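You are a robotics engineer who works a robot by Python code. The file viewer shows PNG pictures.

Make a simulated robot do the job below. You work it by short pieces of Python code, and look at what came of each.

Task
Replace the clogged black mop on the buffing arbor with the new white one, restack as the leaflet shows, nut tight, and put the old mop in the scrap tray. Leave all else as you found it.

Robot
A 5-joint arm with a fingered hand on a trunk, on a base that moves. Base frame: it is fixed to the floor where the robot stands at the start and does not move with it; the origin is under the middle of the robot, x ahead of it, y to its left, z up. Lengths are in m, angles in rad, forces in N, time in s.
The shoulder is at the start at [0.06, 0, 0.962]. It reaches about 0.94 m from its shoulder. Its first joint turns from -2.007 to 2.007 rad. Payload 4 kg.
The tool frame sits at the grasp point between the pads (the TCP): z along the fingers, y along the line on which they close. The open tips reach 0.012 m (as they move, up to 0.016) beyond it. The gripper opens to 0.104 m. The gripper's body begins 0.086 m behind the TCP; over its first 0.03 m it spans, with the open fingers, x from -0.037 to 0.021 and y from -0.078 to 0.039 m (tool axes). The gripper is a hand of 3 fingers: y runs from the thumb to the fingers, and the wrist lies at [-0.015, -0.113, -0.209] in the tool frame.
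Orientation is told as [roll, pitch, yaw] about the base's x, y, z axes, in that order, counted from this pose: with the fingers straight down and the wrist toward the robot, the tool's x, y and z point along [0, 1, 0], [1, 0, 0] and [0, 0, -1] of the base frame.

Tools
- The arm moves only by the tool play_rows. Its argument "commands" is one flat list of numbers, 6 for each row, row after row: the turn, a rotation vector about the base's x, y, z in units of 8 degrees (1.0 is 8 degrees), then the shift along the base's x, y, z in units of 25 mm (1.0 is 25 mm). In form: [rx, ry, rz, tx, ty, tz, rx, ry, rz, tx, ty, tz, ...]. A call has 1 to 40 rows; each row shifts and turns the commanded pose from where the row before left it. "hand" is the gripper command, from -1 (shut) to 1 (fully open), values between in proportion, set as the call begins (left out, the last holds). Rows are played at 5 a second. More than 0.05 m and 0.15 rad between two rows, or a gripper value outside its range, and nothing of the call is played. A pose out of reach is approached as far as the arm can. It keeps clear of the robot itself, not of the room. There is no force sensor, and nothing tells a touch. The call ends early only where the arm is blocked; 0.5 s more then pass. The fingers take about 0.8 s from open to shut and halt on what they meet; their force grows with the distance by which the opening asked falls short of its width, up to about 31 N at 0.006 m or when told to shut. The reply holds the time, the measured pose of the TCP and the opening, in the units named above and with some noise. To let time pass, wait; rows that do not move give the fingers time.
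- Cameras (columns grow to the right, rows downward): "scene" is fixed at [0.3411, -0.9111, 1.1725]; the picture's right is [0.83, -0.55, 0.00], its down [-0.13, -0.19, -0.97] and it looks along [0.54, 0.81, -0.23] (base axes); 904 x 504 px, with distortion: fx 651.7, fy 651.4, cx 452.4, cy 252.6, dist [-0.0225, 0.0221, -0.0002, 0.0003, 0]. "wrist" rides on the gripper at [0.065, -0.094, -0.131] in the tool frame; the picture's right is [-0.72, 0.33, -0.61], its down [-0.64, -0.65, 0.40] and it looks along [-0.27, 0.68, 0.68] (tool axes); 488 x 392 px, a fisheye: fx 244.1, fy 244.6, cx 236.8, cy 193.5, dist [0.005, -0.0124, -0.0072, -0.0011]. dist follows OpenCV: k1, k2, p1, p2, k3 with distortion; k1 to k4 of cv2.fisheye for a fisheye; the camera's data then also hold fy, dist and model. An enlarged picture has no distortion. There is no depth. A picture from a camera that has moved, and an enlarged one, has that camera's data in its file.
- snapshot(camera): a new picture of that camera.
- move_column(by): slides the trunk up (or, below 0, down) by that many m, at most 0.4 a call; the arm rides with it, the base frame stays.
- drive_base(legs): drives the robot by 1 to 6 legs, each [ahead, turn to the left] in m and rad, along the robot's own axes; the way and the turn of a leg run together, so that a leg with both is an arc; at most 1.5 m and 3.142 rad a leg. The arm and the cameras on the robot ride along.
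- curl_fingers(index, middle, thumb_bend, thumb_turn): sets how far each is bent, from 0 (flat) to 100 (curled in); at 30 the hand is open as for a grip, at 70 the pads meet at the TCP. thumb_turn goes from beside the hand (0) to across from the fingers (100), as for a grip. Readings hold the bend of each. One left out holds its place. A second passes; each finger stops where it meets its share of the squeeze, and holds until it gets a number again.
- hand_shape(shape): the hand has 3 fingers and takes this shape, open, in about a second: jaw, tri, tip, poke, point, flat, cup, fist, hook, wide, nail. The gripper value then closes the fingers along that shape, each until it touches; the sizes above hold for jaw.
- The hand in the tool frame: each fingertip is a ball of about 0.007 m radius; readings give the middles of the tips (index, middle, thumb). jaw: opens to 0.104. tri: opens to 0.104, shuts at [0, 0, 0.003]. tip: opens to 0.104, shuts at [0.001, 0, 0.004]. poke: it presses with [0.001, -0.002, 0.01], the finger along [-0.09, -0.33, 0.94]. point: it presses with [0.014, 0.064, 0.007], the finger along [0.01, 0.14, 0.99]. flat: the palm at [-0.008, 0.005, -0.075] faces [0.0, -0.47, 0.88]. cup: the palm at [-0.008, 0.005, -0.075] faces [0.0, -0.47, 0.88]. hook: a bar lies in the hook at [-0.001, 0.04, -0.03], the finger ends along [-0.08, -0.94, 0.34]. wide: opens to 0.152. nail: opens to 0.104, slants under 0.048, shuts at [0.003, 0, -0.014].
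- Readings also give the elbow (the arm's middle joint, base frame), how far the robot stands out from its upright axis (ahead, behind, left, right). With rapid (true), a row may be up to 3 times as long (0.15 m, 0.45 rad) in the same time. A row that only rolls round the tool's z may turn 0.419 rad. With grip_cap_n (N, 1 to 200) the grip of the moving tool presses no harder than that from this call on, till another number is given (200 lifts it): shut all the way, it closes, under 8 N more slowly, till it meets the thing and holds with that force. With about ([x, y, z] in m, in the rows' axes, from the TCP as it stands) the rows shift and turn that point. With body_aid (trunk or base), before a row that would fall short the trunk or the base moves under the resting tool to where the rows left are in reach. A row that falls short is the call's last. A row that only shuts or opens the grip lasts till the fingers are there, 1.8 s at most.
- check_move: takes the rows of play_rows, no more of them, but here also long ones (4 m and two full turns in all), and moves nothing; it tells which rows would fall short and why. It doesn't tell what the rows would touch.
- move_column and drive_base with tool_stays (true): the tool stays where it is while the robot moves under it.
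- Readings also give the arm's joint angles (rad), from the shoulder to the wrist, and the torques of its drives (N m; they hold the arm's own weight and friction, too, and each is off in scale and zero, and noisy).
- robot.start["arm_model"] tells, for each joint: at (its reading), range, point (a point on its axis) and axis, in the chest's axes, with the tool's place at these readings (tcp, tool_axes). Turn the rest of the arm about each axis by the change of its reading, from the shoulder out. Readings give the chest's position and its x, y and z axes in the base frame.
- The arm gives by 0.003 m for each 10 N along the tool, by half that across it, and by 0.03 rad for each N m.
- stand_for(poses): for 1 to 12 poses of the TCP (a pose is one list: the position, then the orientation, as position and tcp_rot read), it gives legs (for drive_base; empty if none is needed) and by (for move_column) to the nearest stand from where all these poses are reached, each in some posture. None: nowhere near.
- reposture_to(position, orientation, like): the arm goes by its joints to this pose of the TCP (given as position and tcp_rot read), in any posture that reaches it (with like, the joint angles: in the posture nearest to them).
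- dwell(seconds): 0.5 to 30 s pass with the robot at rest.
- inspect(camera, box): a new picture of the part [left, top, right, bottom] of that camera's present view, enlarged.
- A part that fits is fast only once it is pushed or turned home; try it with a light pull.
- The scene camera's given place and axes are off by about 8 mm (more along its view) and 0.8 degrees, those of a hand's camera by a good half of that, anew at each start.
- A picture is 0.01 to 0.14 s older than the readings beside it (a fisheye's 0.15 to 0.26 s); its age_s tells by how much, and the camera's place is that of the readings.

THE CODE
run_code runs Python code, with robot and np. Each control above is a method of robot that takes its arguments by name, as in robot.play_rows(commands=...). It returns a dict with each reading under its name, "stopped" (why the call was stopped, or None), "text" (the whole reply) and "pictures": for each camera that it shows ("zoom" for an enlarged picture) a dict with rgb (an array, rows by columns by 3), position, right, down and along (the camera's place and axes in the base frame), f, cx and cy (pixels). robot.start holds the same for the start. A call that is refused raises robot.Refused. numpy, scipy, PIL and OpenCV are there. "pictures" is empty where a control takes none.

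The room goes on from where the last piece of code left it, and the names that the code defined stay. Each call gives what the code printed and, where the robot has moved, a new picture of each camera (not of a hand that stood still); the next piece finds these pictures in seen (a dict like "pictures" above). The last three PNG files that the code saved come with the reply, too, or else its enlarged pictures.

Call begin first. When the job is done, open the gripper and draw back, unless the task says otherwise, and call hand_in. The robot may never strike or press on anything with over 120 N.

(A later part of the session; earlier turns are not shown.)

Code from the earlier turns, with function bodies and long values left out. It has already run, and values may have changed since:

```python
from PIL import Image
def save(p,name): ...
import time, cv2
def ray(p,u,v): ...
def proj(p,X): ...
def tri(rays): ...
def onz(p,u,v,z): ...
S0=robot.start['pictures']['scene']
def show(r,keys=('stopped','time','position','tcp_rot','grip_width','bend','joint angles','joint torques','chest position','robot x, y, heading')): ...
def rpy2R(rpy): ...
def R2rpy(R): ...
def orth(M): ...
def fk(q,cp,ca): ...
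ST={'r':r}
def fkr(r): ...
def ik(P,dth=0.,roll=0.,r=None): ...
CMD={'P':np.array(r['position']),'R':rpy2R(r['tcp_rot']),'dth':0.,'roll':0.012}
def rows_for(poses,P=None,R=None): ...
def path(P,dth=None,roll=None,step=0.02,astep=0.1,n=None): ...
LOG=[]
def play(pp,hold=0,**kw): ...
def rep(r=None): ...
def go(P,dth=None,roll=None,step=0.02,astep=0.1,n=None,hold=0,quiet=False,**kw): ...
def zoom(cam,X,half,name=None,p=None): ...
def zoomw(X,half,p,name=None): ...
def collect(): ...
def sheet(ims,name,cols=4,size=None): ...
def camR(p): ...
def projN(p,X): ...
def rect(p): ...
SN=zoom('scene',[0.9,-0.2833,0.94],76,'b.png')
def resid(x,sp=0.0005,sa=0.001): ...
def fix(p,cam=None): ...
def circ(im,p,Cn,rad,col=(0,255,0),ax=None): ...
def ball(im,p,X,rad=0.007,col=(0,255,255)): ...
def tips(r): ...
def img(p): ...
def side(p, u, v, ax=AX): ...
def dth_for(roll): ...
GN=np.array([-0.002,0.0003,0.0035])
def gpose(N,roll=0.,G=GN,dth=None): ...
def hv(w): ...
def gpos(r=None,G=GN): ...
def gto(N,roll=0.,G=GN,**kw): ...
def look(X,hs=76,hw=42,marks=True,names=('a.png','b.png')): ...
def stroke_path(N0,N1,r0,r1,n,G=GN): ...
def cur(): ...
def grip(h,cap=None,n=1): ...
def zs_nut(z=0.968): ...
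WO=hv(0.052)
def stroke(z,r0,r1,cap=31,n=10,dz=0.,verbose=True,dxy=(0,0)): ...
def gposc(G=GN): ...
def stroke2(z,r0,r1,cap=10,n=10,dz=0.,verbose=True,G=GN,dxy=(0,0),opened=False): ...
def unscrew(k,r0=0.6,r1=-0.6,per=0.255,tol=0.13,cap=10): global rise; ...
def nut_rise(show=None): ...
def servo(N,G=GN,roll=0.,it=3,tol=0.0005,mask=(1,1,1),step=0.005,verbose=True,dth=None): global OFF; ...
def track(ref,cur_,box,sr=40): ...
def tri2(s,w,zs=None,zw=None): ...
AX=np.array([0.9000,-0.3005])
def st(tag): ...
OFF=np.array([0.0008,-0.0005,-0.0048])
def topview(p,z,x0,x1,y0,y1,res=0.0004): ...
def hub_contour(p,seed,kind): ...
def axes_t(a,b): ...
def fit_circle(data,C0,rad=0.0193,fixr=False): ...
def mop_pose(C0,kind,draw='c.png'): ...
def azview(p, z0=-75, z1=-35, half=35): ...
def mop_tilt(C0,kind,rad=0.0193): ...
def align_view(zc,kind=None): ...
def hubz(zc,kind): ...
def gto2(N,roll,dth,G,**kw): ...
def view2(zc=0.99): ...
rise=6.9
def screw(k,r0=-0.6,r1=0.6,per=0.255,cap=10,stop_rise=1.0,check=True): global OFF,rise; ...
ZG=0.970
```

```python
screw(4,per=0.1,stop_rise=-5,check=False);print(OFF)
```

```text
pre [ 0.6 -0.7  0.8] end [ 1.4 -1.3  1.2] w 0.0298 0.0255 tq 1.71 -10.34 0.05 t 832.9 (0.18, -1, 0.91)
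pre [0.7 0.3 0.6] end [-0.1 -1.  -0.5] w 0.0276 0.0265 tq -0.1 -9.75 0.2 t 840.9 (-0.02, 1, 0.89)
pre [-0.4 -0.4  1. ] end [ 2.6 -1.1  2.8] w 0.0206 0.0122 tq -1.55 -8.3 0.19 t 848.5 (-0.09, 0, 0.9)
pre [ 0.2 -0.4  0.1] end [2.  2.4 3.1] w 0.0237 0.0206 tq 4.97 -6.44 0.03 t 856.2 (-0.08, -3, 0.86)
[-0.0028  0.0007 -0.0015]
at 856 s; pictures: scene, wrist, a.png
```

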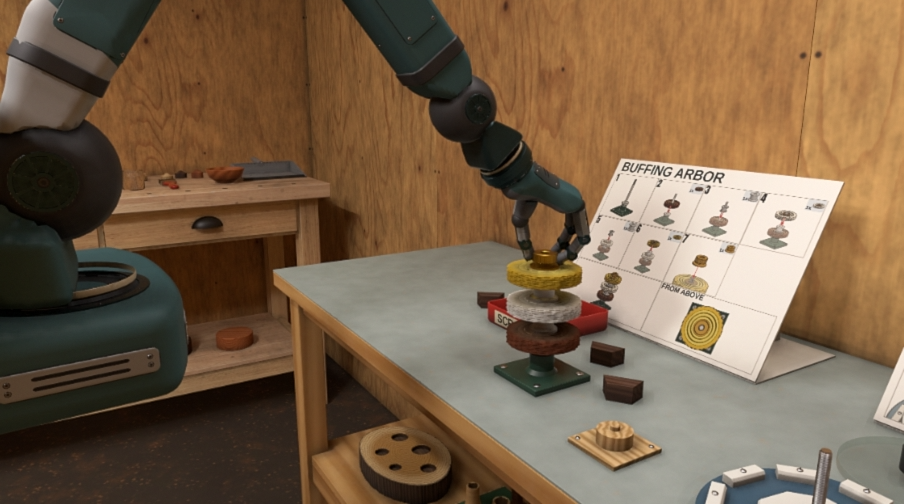

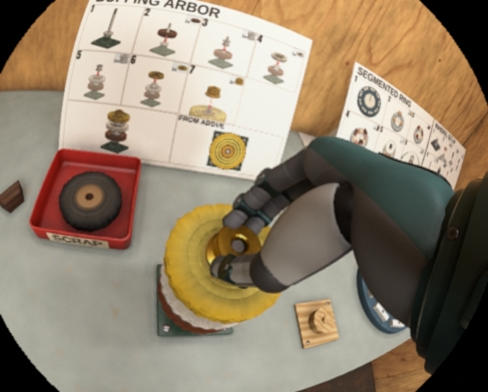

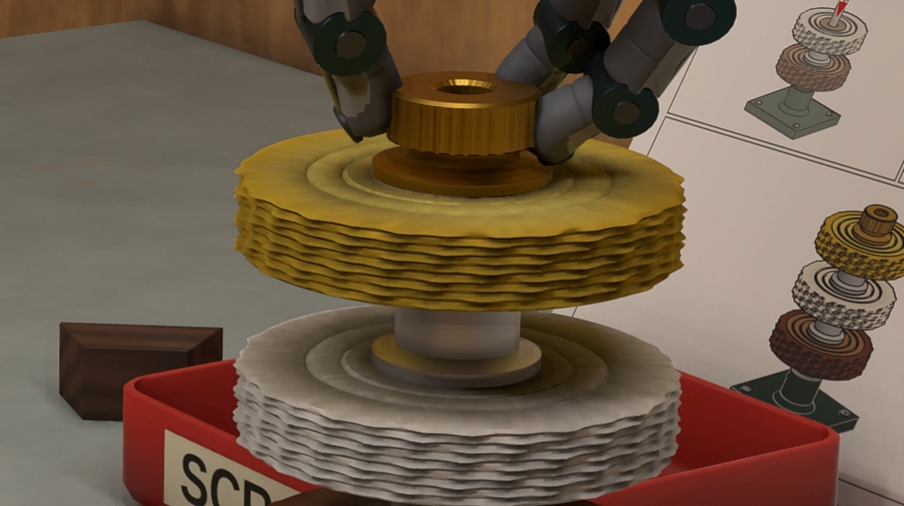

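```python
def knurl(z=None):
    z=z or zoom('scene',[0.9,-0.2833,0.94],76)
    p=fix(z);ax=np.array([0.8996,-0.3005]);a0=np.arctan2(*(p['position'][:2]-ax)[::-1])
    A,Z=np.meshgrid(np.radians(np.arange(-70,70,0.25)),np.arange(0.977,0.961,-0.0001))
    X=np.stack([ax[0]+0.0168*np.cos(a0+A),ax[1]+0.0168*np.sin(a0+A),Z],-1);uv,_=projN(p,X)
    return cv2.remap(img(z),uv[...,0].astype('f4'),uv[...,1].astype('f4'),cv2.INTER_CUBIC)
def park_open(z=0.9685,roll=0.45):
    N0=np.array([*AX,z]);return play([cur()]*2+stroke_path(gposc(),N0,CMD['roll'],roll,max(2,int(abs(CMD['roll']-roll)/0.13)+1)),hand=WO)
KN=[knurl(SN)]
park_open();KN.append(knurl());print(nut_rise())
def tighten(r0=-0.3,r1=0.3,cap=31,z=0.9685,parts=3):
    N0=np.array([*AX,z])
    r=play([cur()]*2+stroke_path(gposc(),N0,CMD['roll'],r0,max(2,int(abs(CMD['roll']-r0)/0.13)+1)),hand=WO)
    print('pre',np.round((gpos()-N0)*1000,1),end=' ')
    r=grip(-1,cap=cap,n=2);print('w',r['grip_width'],'tq',r['joint torques'][0],r['joint torques'][6])
    rs=np.linspace(r0,r1,parts+1)
    for a,b in zip(rs[:-1],rs[1:]):
        r=play(stroke_path(N0,N0,a,b,3));print('   ',round(b,2),np.round((gpos()-N0)*1000,1),'w',r['grip_width'],'tq',r['joint torques'])
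        if r['stopped'] or r['grip_width']<0.014 or abs(r['joint torques'][0])>14: break
    save(zs_nut(),'b.png')
    park_open();KN.append(knurl());print(nut_rise('a.png'))
tighten(cap=20);tighten(cap=31)
Image.fromarray(cv2.resize(np.vstack(KN),None,fx=2,fy=1.5)).save('c.png')
```

```text
(-0.05, -3, 0.81)
pre [ 1.1 -0.8  1.2] w 0.0225 tq -1.32 0.14
    -0.1 [0.1 0.1 1.1] w 0.0193 tq [-1.76, -10.95, 0.22, -6.27, 0.04, -0.43, 0.24]
    0.1 [-0.1  2.5 -0.3] w 0.0198 tq [0.27, -10.75, 0.11, -6.34, 0.06, -0.85, 0.33]
    0.3 [1.8 2.9 2. ] w 0.0209 tq [9.1, -9.76, 0.27, -3.92, 0.03, -0.02, -0.09]
(-0.05, -3, 0.77)
pre [-0.2  0.4  1.6] w 0.0217 tq 1.11 0.07
    -0.1 [0.6 2.  0.7] w 0.0213 tq [4.18, -12.39, 0.51, -7.11, 0.08, -1.07, 0.12]
    0.1 [0.4 1.4 0.1] w 0.0209 tq [3.08, -11.27, 0.46, -5.07, 0.0, -0.42, 0.21]
    0.3 [-0.   1.5  1.3] w 0.0211 tq [2.59, -9.23, 0.74, -3.96, 0.12, 0.42, 0.26]
(-0.13, 0, 0.8)
at 876 s; pictures: scene, wrist, b.png, a.png, c.png
```

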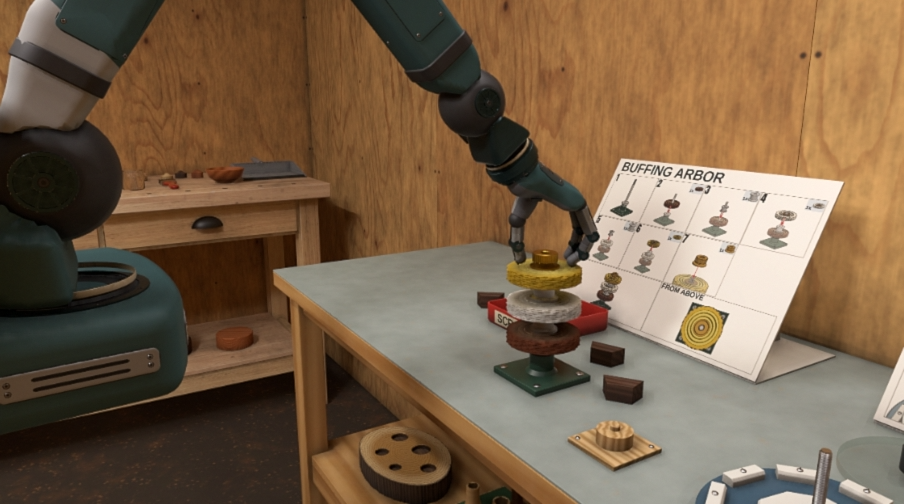

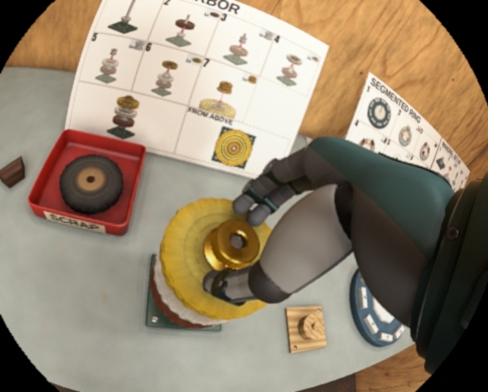

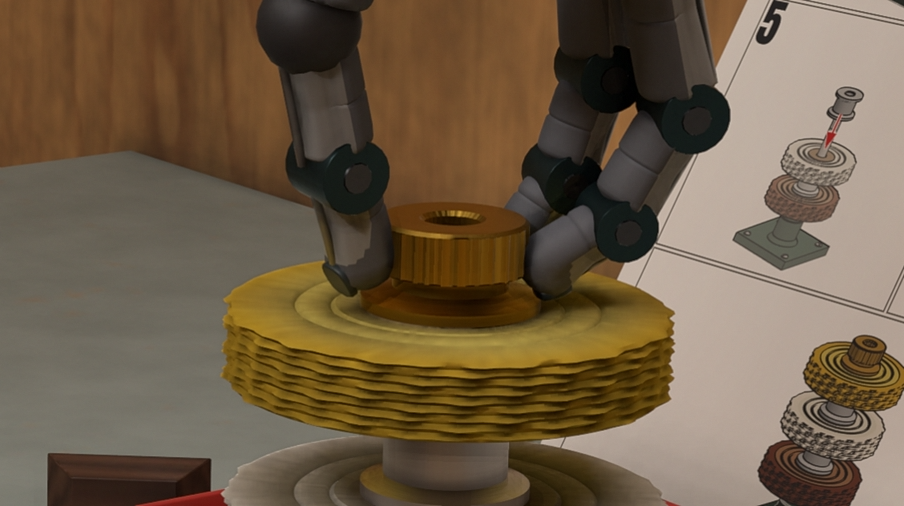

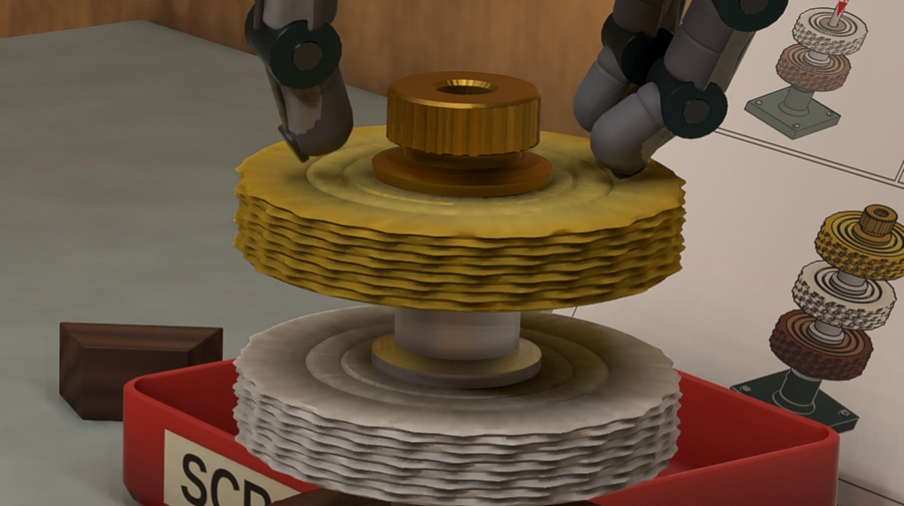

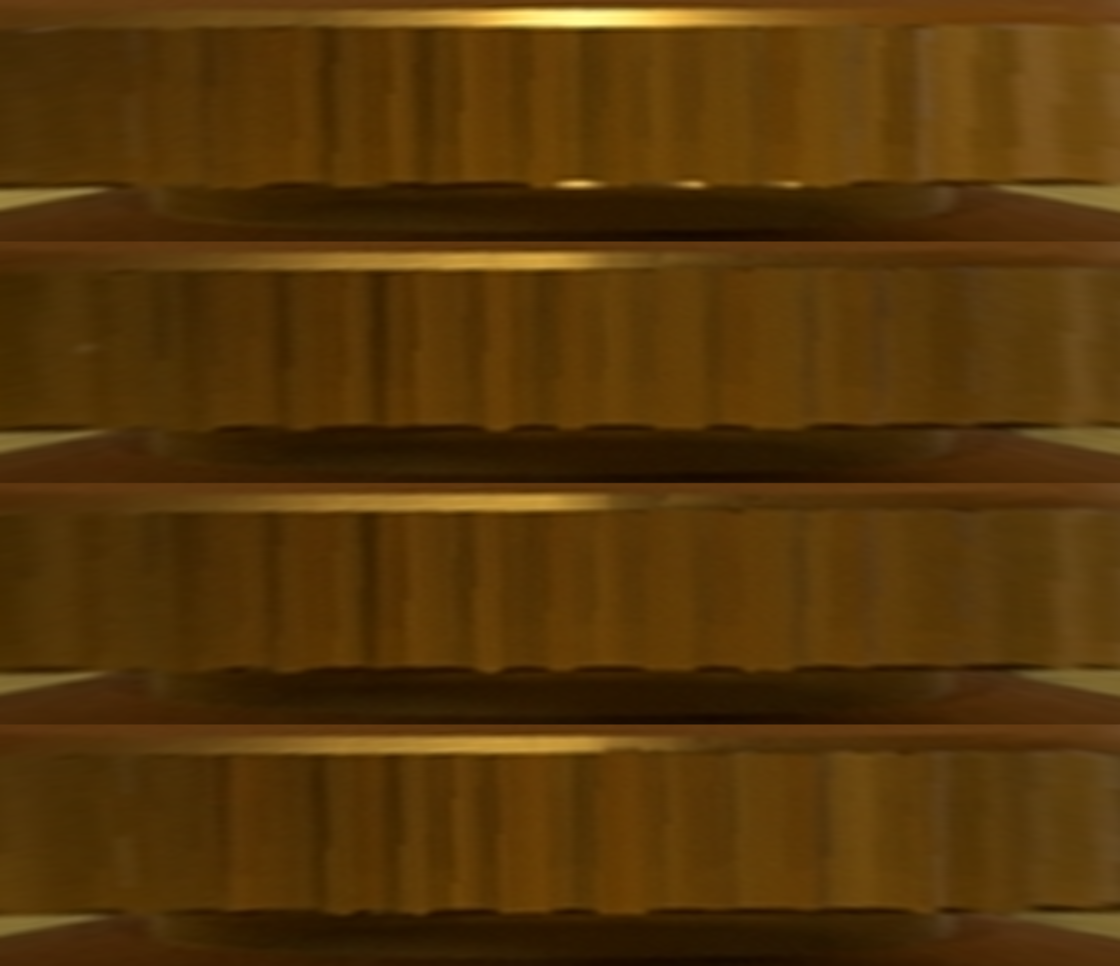

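```python
KN=[KN[-1]]
for i in range(3): tighten(cap=200)
Image.fromarray(cv2.resize(np.vstack(KN),None,fx=2,fy=1.5)).save('c.png')
```

```text
pre [-0.3  0.3  1.1] w 0.0255 tq 0.64 0.03
    -0.1 [0.8 2.2 0.4] w 0.0219 tq [2.7, -11.15, 0.15, -6.46, 0.04, -0.6, 0.15]
    0.1 [1.5 3.1 1.2] w 0.021 tq [1.63, -11.07, 0.54, -5.5, 0.09, -0.26, 0.4]
    0.3 [ 8.  -0.   2.4] w 0.0123 tq [2.94, -9.51, 0.14, 1.32, -0.04, 2.95, -0.11]
(-0.14, 1, 0.8)
pre [-0.2  0.2  0.3] w 0.0255 tq 0.16 0.06
    -0.1 [-0.6 -0.5  1.4] w 0.0212 tq [1.01, -12.64, -0.31, -7.61, 0.06, -1.3, 0.13]
    0.1 [-0.2  2.4  1. ] w 0.0218 tq [1.97, -11.71, 0.72, -4.68, 0.09, -0.25, 0.33]
    0.3 [6.6 0.4 2.2] w 0.0088 tq [1.94, -8.67, 0.08, 2.31, 0.04, 3.38, -0.08]
(-0.09, -4, 0.8)
pre [-0.5 -0.2 -0.4] w 0.0213 tq -0.96 0.08
    -0.1 [ 0.2  2.5 -0.6] w 0.0216 tq [3.27, -11.61, 0.12, -6.08, 0.05, -0.81, 0.13]
    0.1 [-0.4  3.1  1.1] w 0.0214 tq [5.02, -11.46, -0.13, -5.59, 0.1, -0.4, 0.22]
    0.3 [7.3 0.  2.5] w 0.0102 tq [3.1, -8.05, 0.07, 3.67, 0.12, 3.62, -0.2]
(-0.1, -4, 0.8)
at 909 s; pictures: scene, wrist, b.png, a.png, c.png
```

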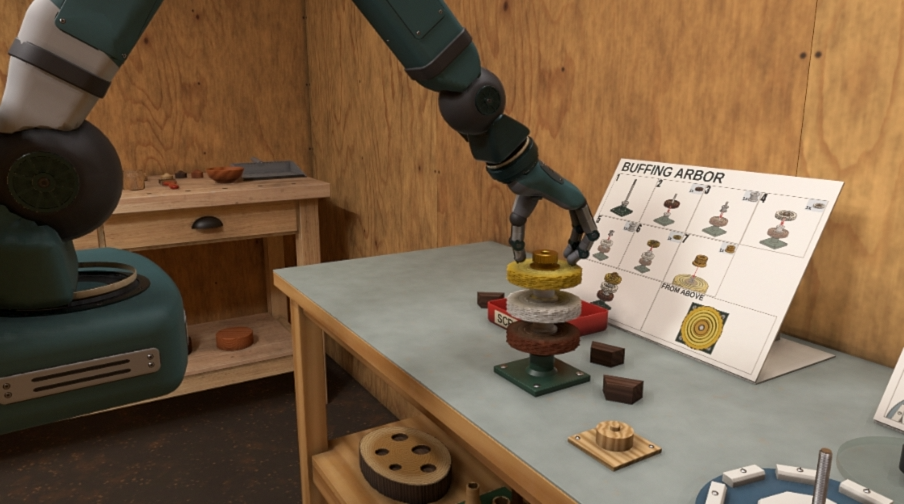

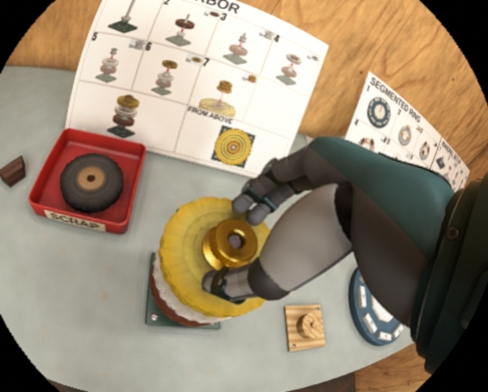

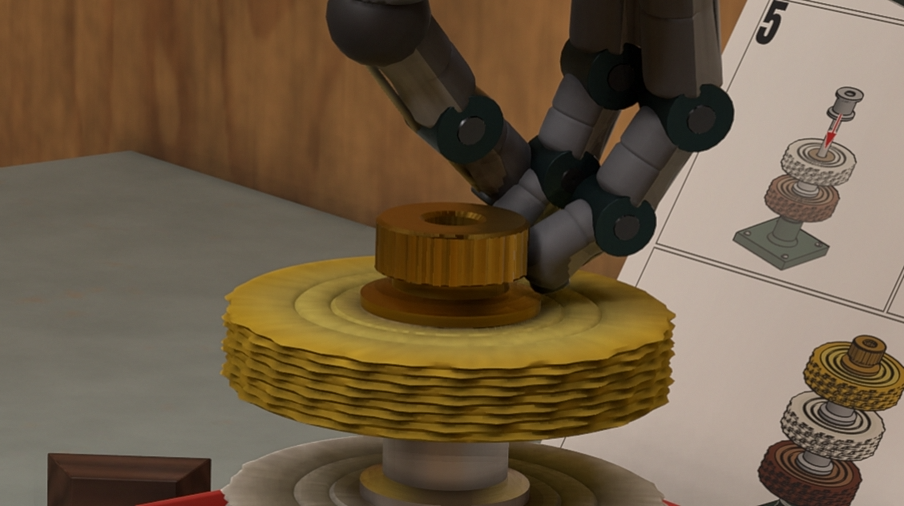

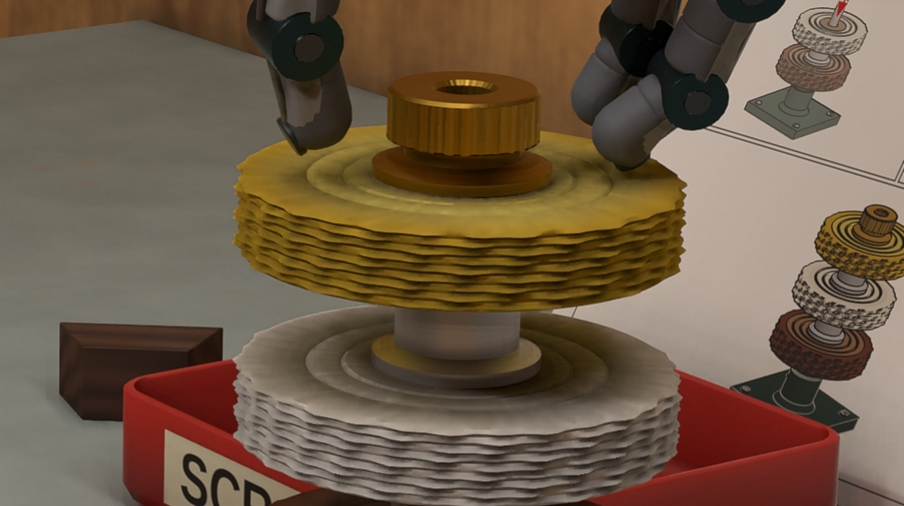

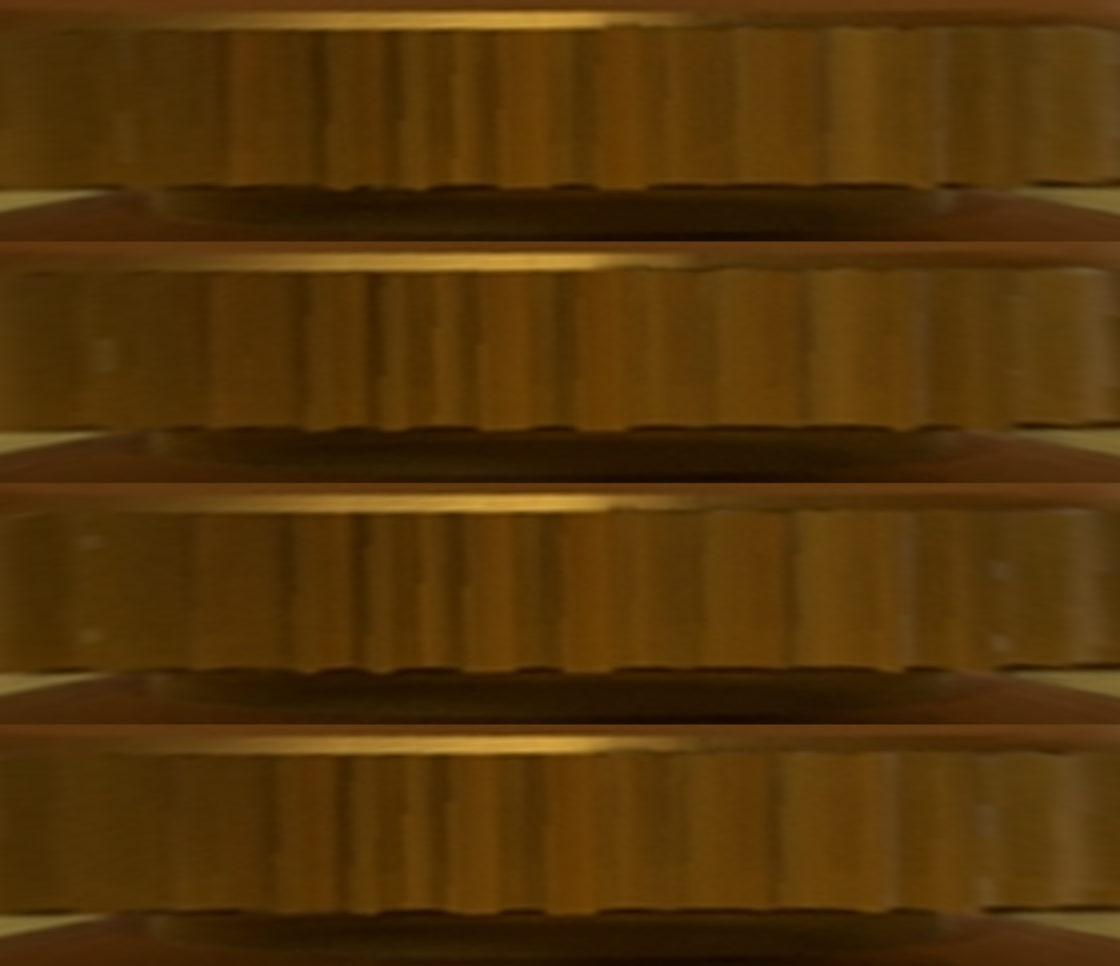

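```python
def kshift(a,b):
    f=lambda k:(lambda s:s-cv2.GaussianBlur(s,(0,0),15))(cv2.cvtColor(k,cv2.COLOR_RGB2GRAY).astype('f4')[30:110].mean(0)[None])
    A,B=f(a),f(b);c=cv2.matchTemplate(B,A[:,120:440],cv2.TM_CCOEFF_NORMED)[0];j=int(np.argmax(c));return (j-120)*0.25,round(float(c[j]),2)
print([kshift(a,b) for a,b in zip(KN[:-1],KN[1:])])
KN=[KN[-1]]
for i in range(4):
    tighten(r0=-0.25,r1=0.12,cap=200,parts=2,z=0.9685);print('turn deg',kshift(KN[-2],KN[-1]))
Image.fromarray(cv2.resize(np.vstack(KN),None,fx=2,fy=1.2)).save('c.png')
```

```text
[(-2.25, 0.97), (-1.75, 0.99), (-2.0, 0.99)]
pre [-1.9 -1.1  0.7] w 0.024 tq -0.2 0.06
    -0.06 [0.7 1.4 0.2] w 0.0219 tq [2.73, -12.91, 0.03, -7.76, 0.08, -1.42, 0.2]
    0.12 [-0.6  2.5  0.8] w 0.0219 tq [2.96, -11.46, 0.31, -6.77, 0.12, -0.92, 0.23]
(-0.11, -4, 0.79)
turn deg (-0.75, 0.99)
pre [-0.3 -1.4  1. ] w 0.0282 tq -0.48 0.14
    -0.06 [0.2 2.5 2.1] w 0.0231 tq [3.77, -12.26, 0.2, -7.88, 0.02, -1.32, 0.09]
    0.12 [-0.1  2.9  0.8] w 0.0228 tq [1.53, -12.93, 0.08, -7.92, -0.01, -1.53, 0.27]
(-0.12, -3, 0.8)
turn deg (-0.5, 0.98)
pre [-0.5 -0.4  1.2] w 0.0232 tq -0.42 0.06
    -0.06 [-0.6  1.4  0.5] w 0.0222 tq [2.67, -12.47, 0.66, -8.27, 0.07, -1.18, 0.16]
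    0.12 [-0.5  1.2  1. ] w 0.0212 tq [2.08, -12.85, -0.05, -8.51, 0.02, -1.25, 0.32]
(-0.13, -2, 0.8)
turn deg (-0.75, 0.99)
pre [-0.3 -1.1  1.6] w 0.022 tq 0.69 0.04
    -0.06 [-1.7  2.4  1. ] w 0.0221 tq [3.53, -12.24, -0.33, -7.06, 0.08, -1.17, 0.06]
    0.12 [-0.2  1.2  0.4] w 0.0221 tq [4.19, -12.92, 0.14, -7.81, 0.05, -1.42, 0.23]
(-0.14, -2, 0.81)
turn deg (-1.0, 0.97)
at 942 s; pictures: scene, wrist, b.png, a.png, c.png
```

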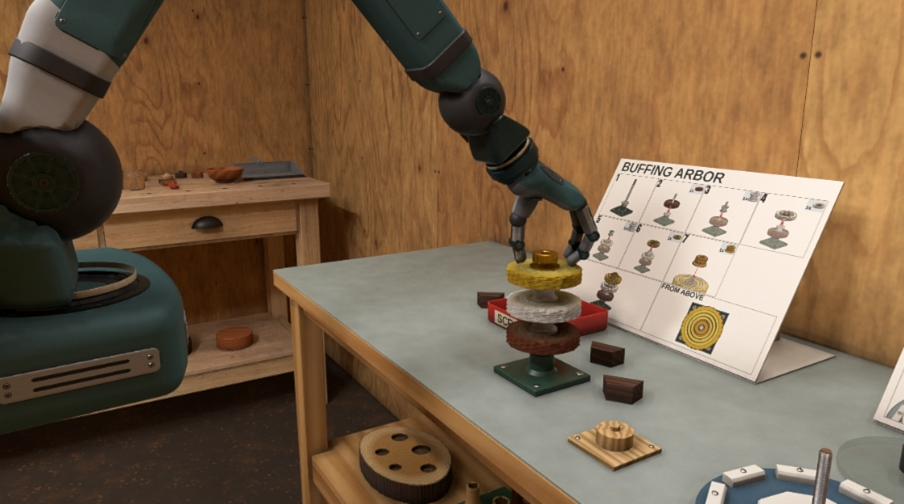

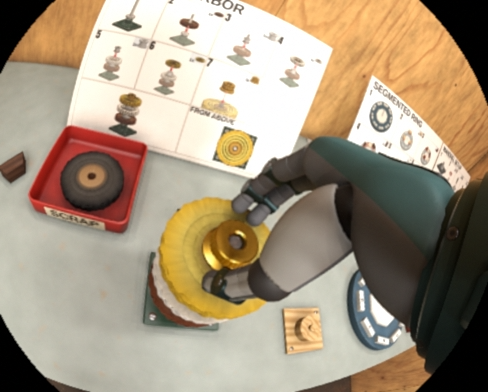

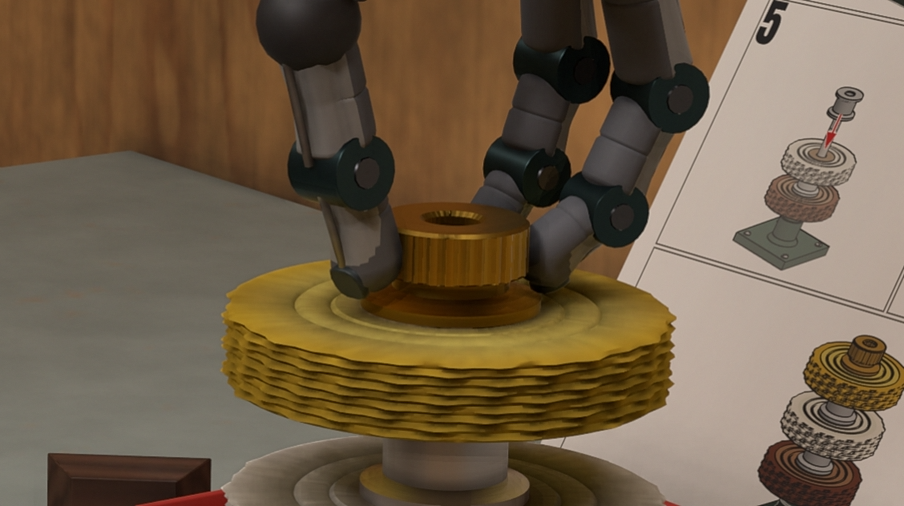

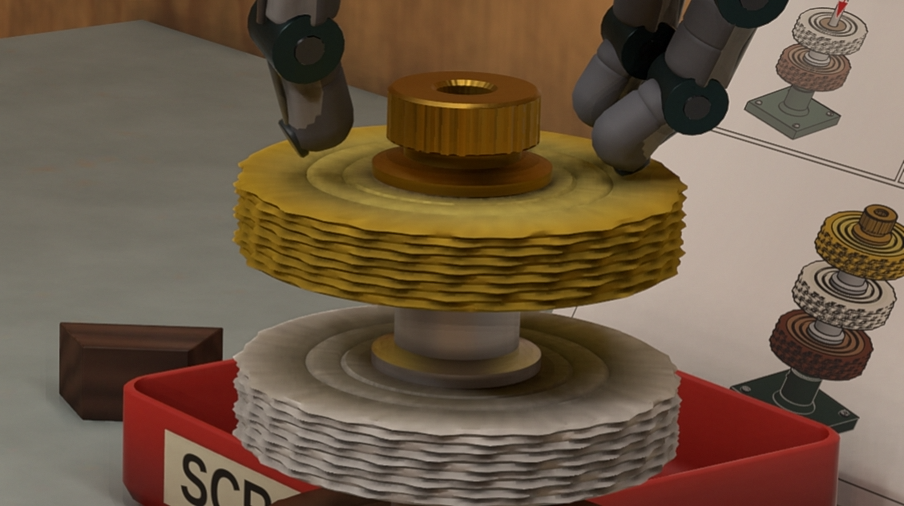

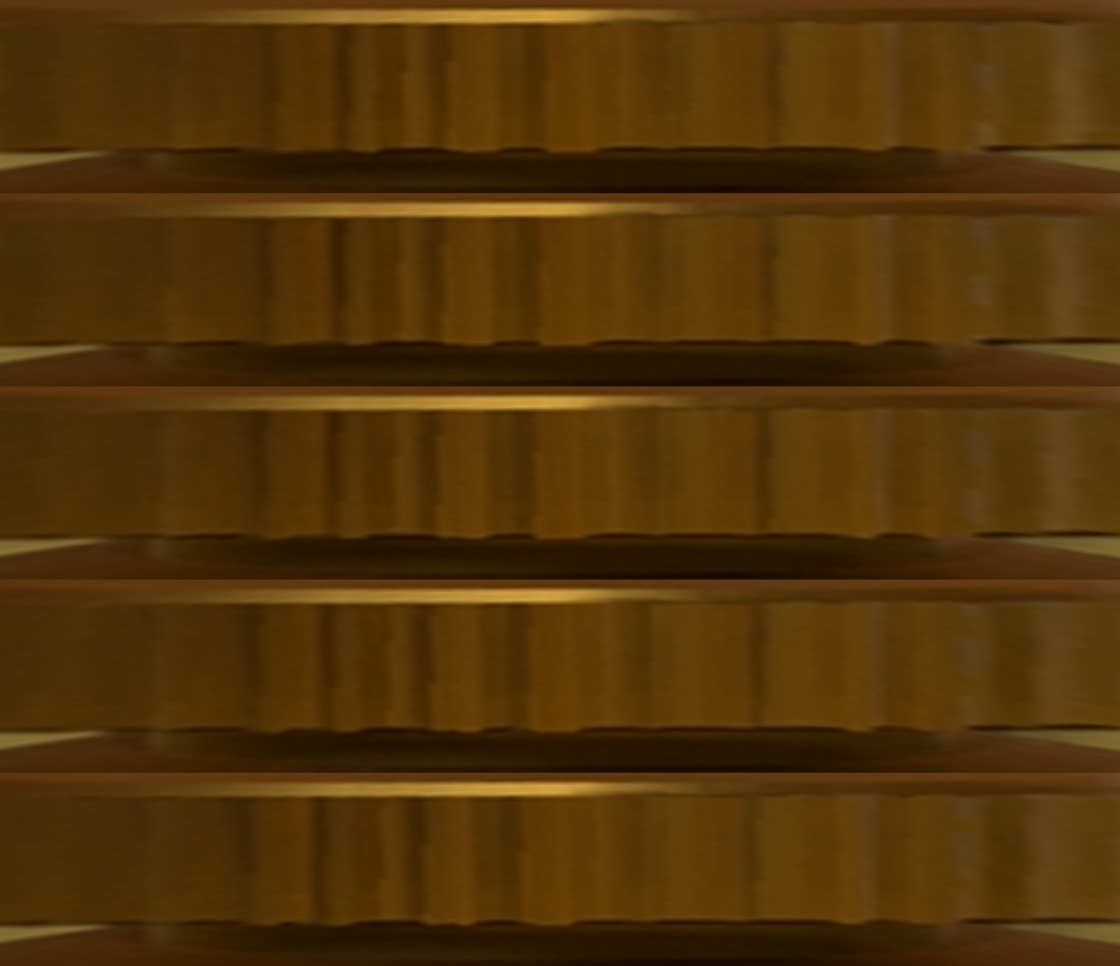

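```python
N0=np.array([*AX,0.9685])
play(stroke_path(gposc(),N0+[0,0,0.004],CMD['roll'],0,5),hand=hv(0.06))
gto([*AX,1.05],step=0.01)
gto([0.84,-0.33,1.10],step=0.02,hand=1)
ST['r']=robot.dwell(seconds=3)
print(nut_rise(),kshift(KN[-1],knurl()))
save(robot.inspect(camera='scene',box=[465,235,645,405])['pictures']['zoom'],'a.png')
pw=robot.snapshot(camera='wrist')['pictures']['wrist']
Image.fromarray(img(robot.inspect(camera='wrist',box=[20,80,260,320])['pictures']['zoom'])).resize((732,732),Image.LANCZOS).save('b.png')
s1=robot.snapshot(camera='scene')['pictures']['scene']
d=np.abs(img(s1).astype(int)-img(S0).astype(int)).max(-1);Image.fromarray(np.clip(d*3,0,255).astype('uint8')).save('c.png')
```

```text
t 945.3 pos [0.8987, -0.2975, 1.0556] err mm [1.6 0.3 3.6] rot err [ 0.004  0.009 -0.008] w 0.0594 bend [47.0, 47.0, 47.0, 100.0] tq [0.05, -9.7, 0.64, -7.02, 0.02, -0.57, 0.04] cz 1.1105
t 946.7 pos [0.8392, -0.328, 1.1044] err mm [ 2.  -0.7  2.4] rot err [ 0.004  0.008 -0.005] w 0.0983 bend [30.0, 30.0, 34.0, 98.0] tq [1.18, -7.11, 0.08, -7.0, 0.04, -0.63, 0.0] cz 1.1105
(-0.17, -1, 0.95) (0.0, 0.9)
at 950 s; pictures: scene, wrist, a.png, b.png, c.png
```

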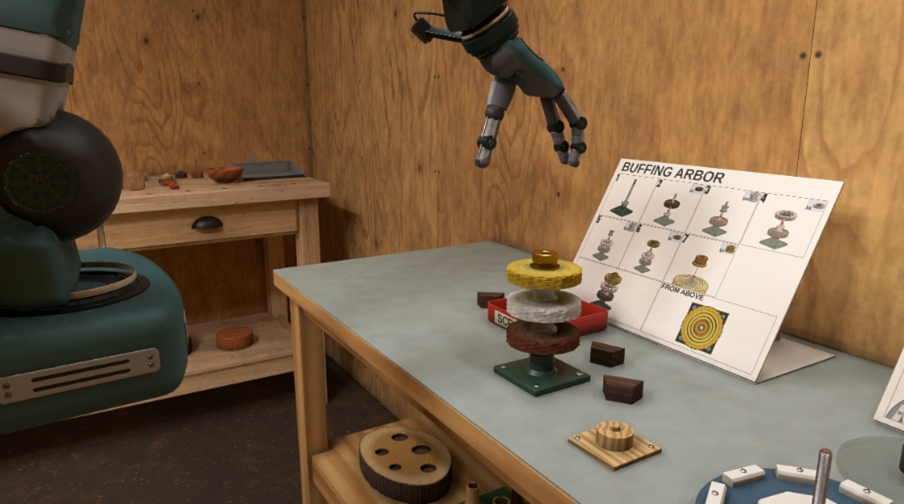

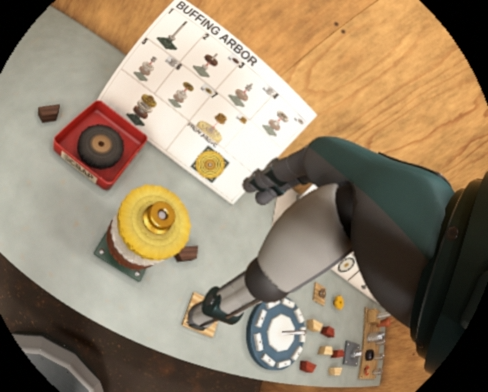

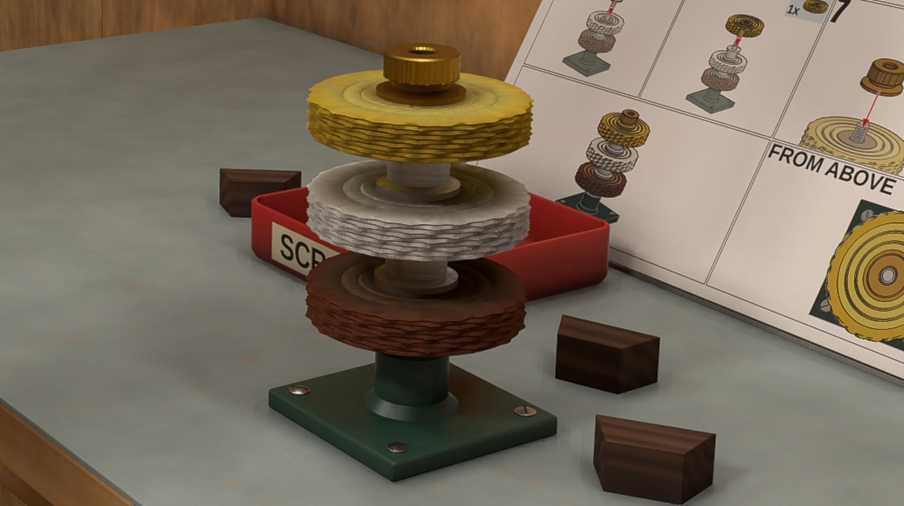

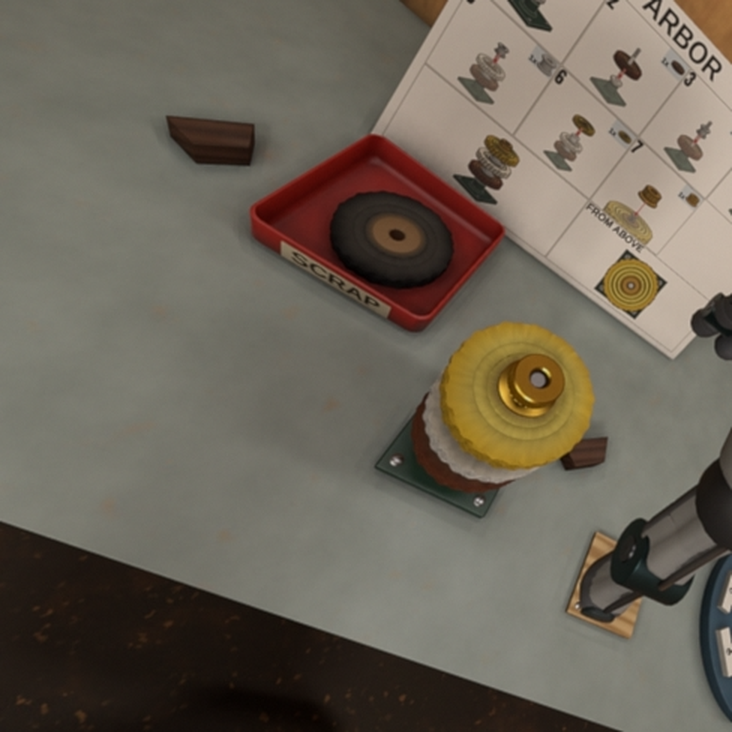

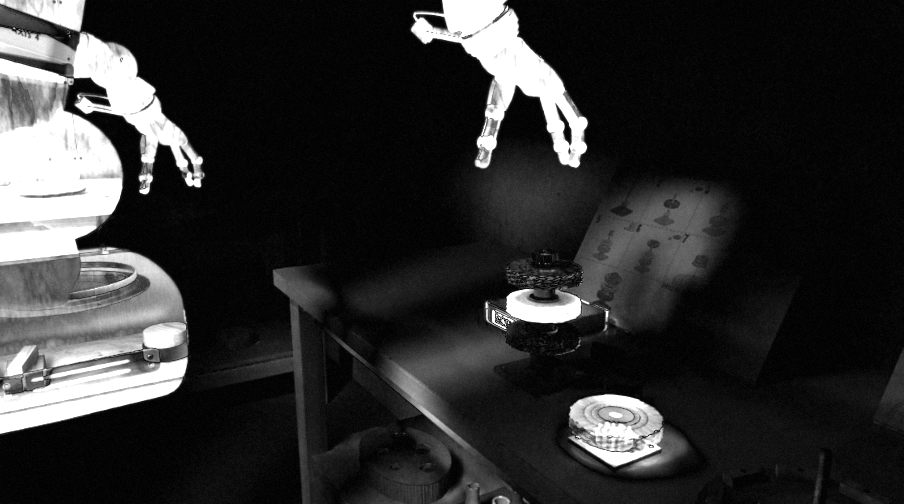

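Request:
hand_in()

```text
Handed in.
```

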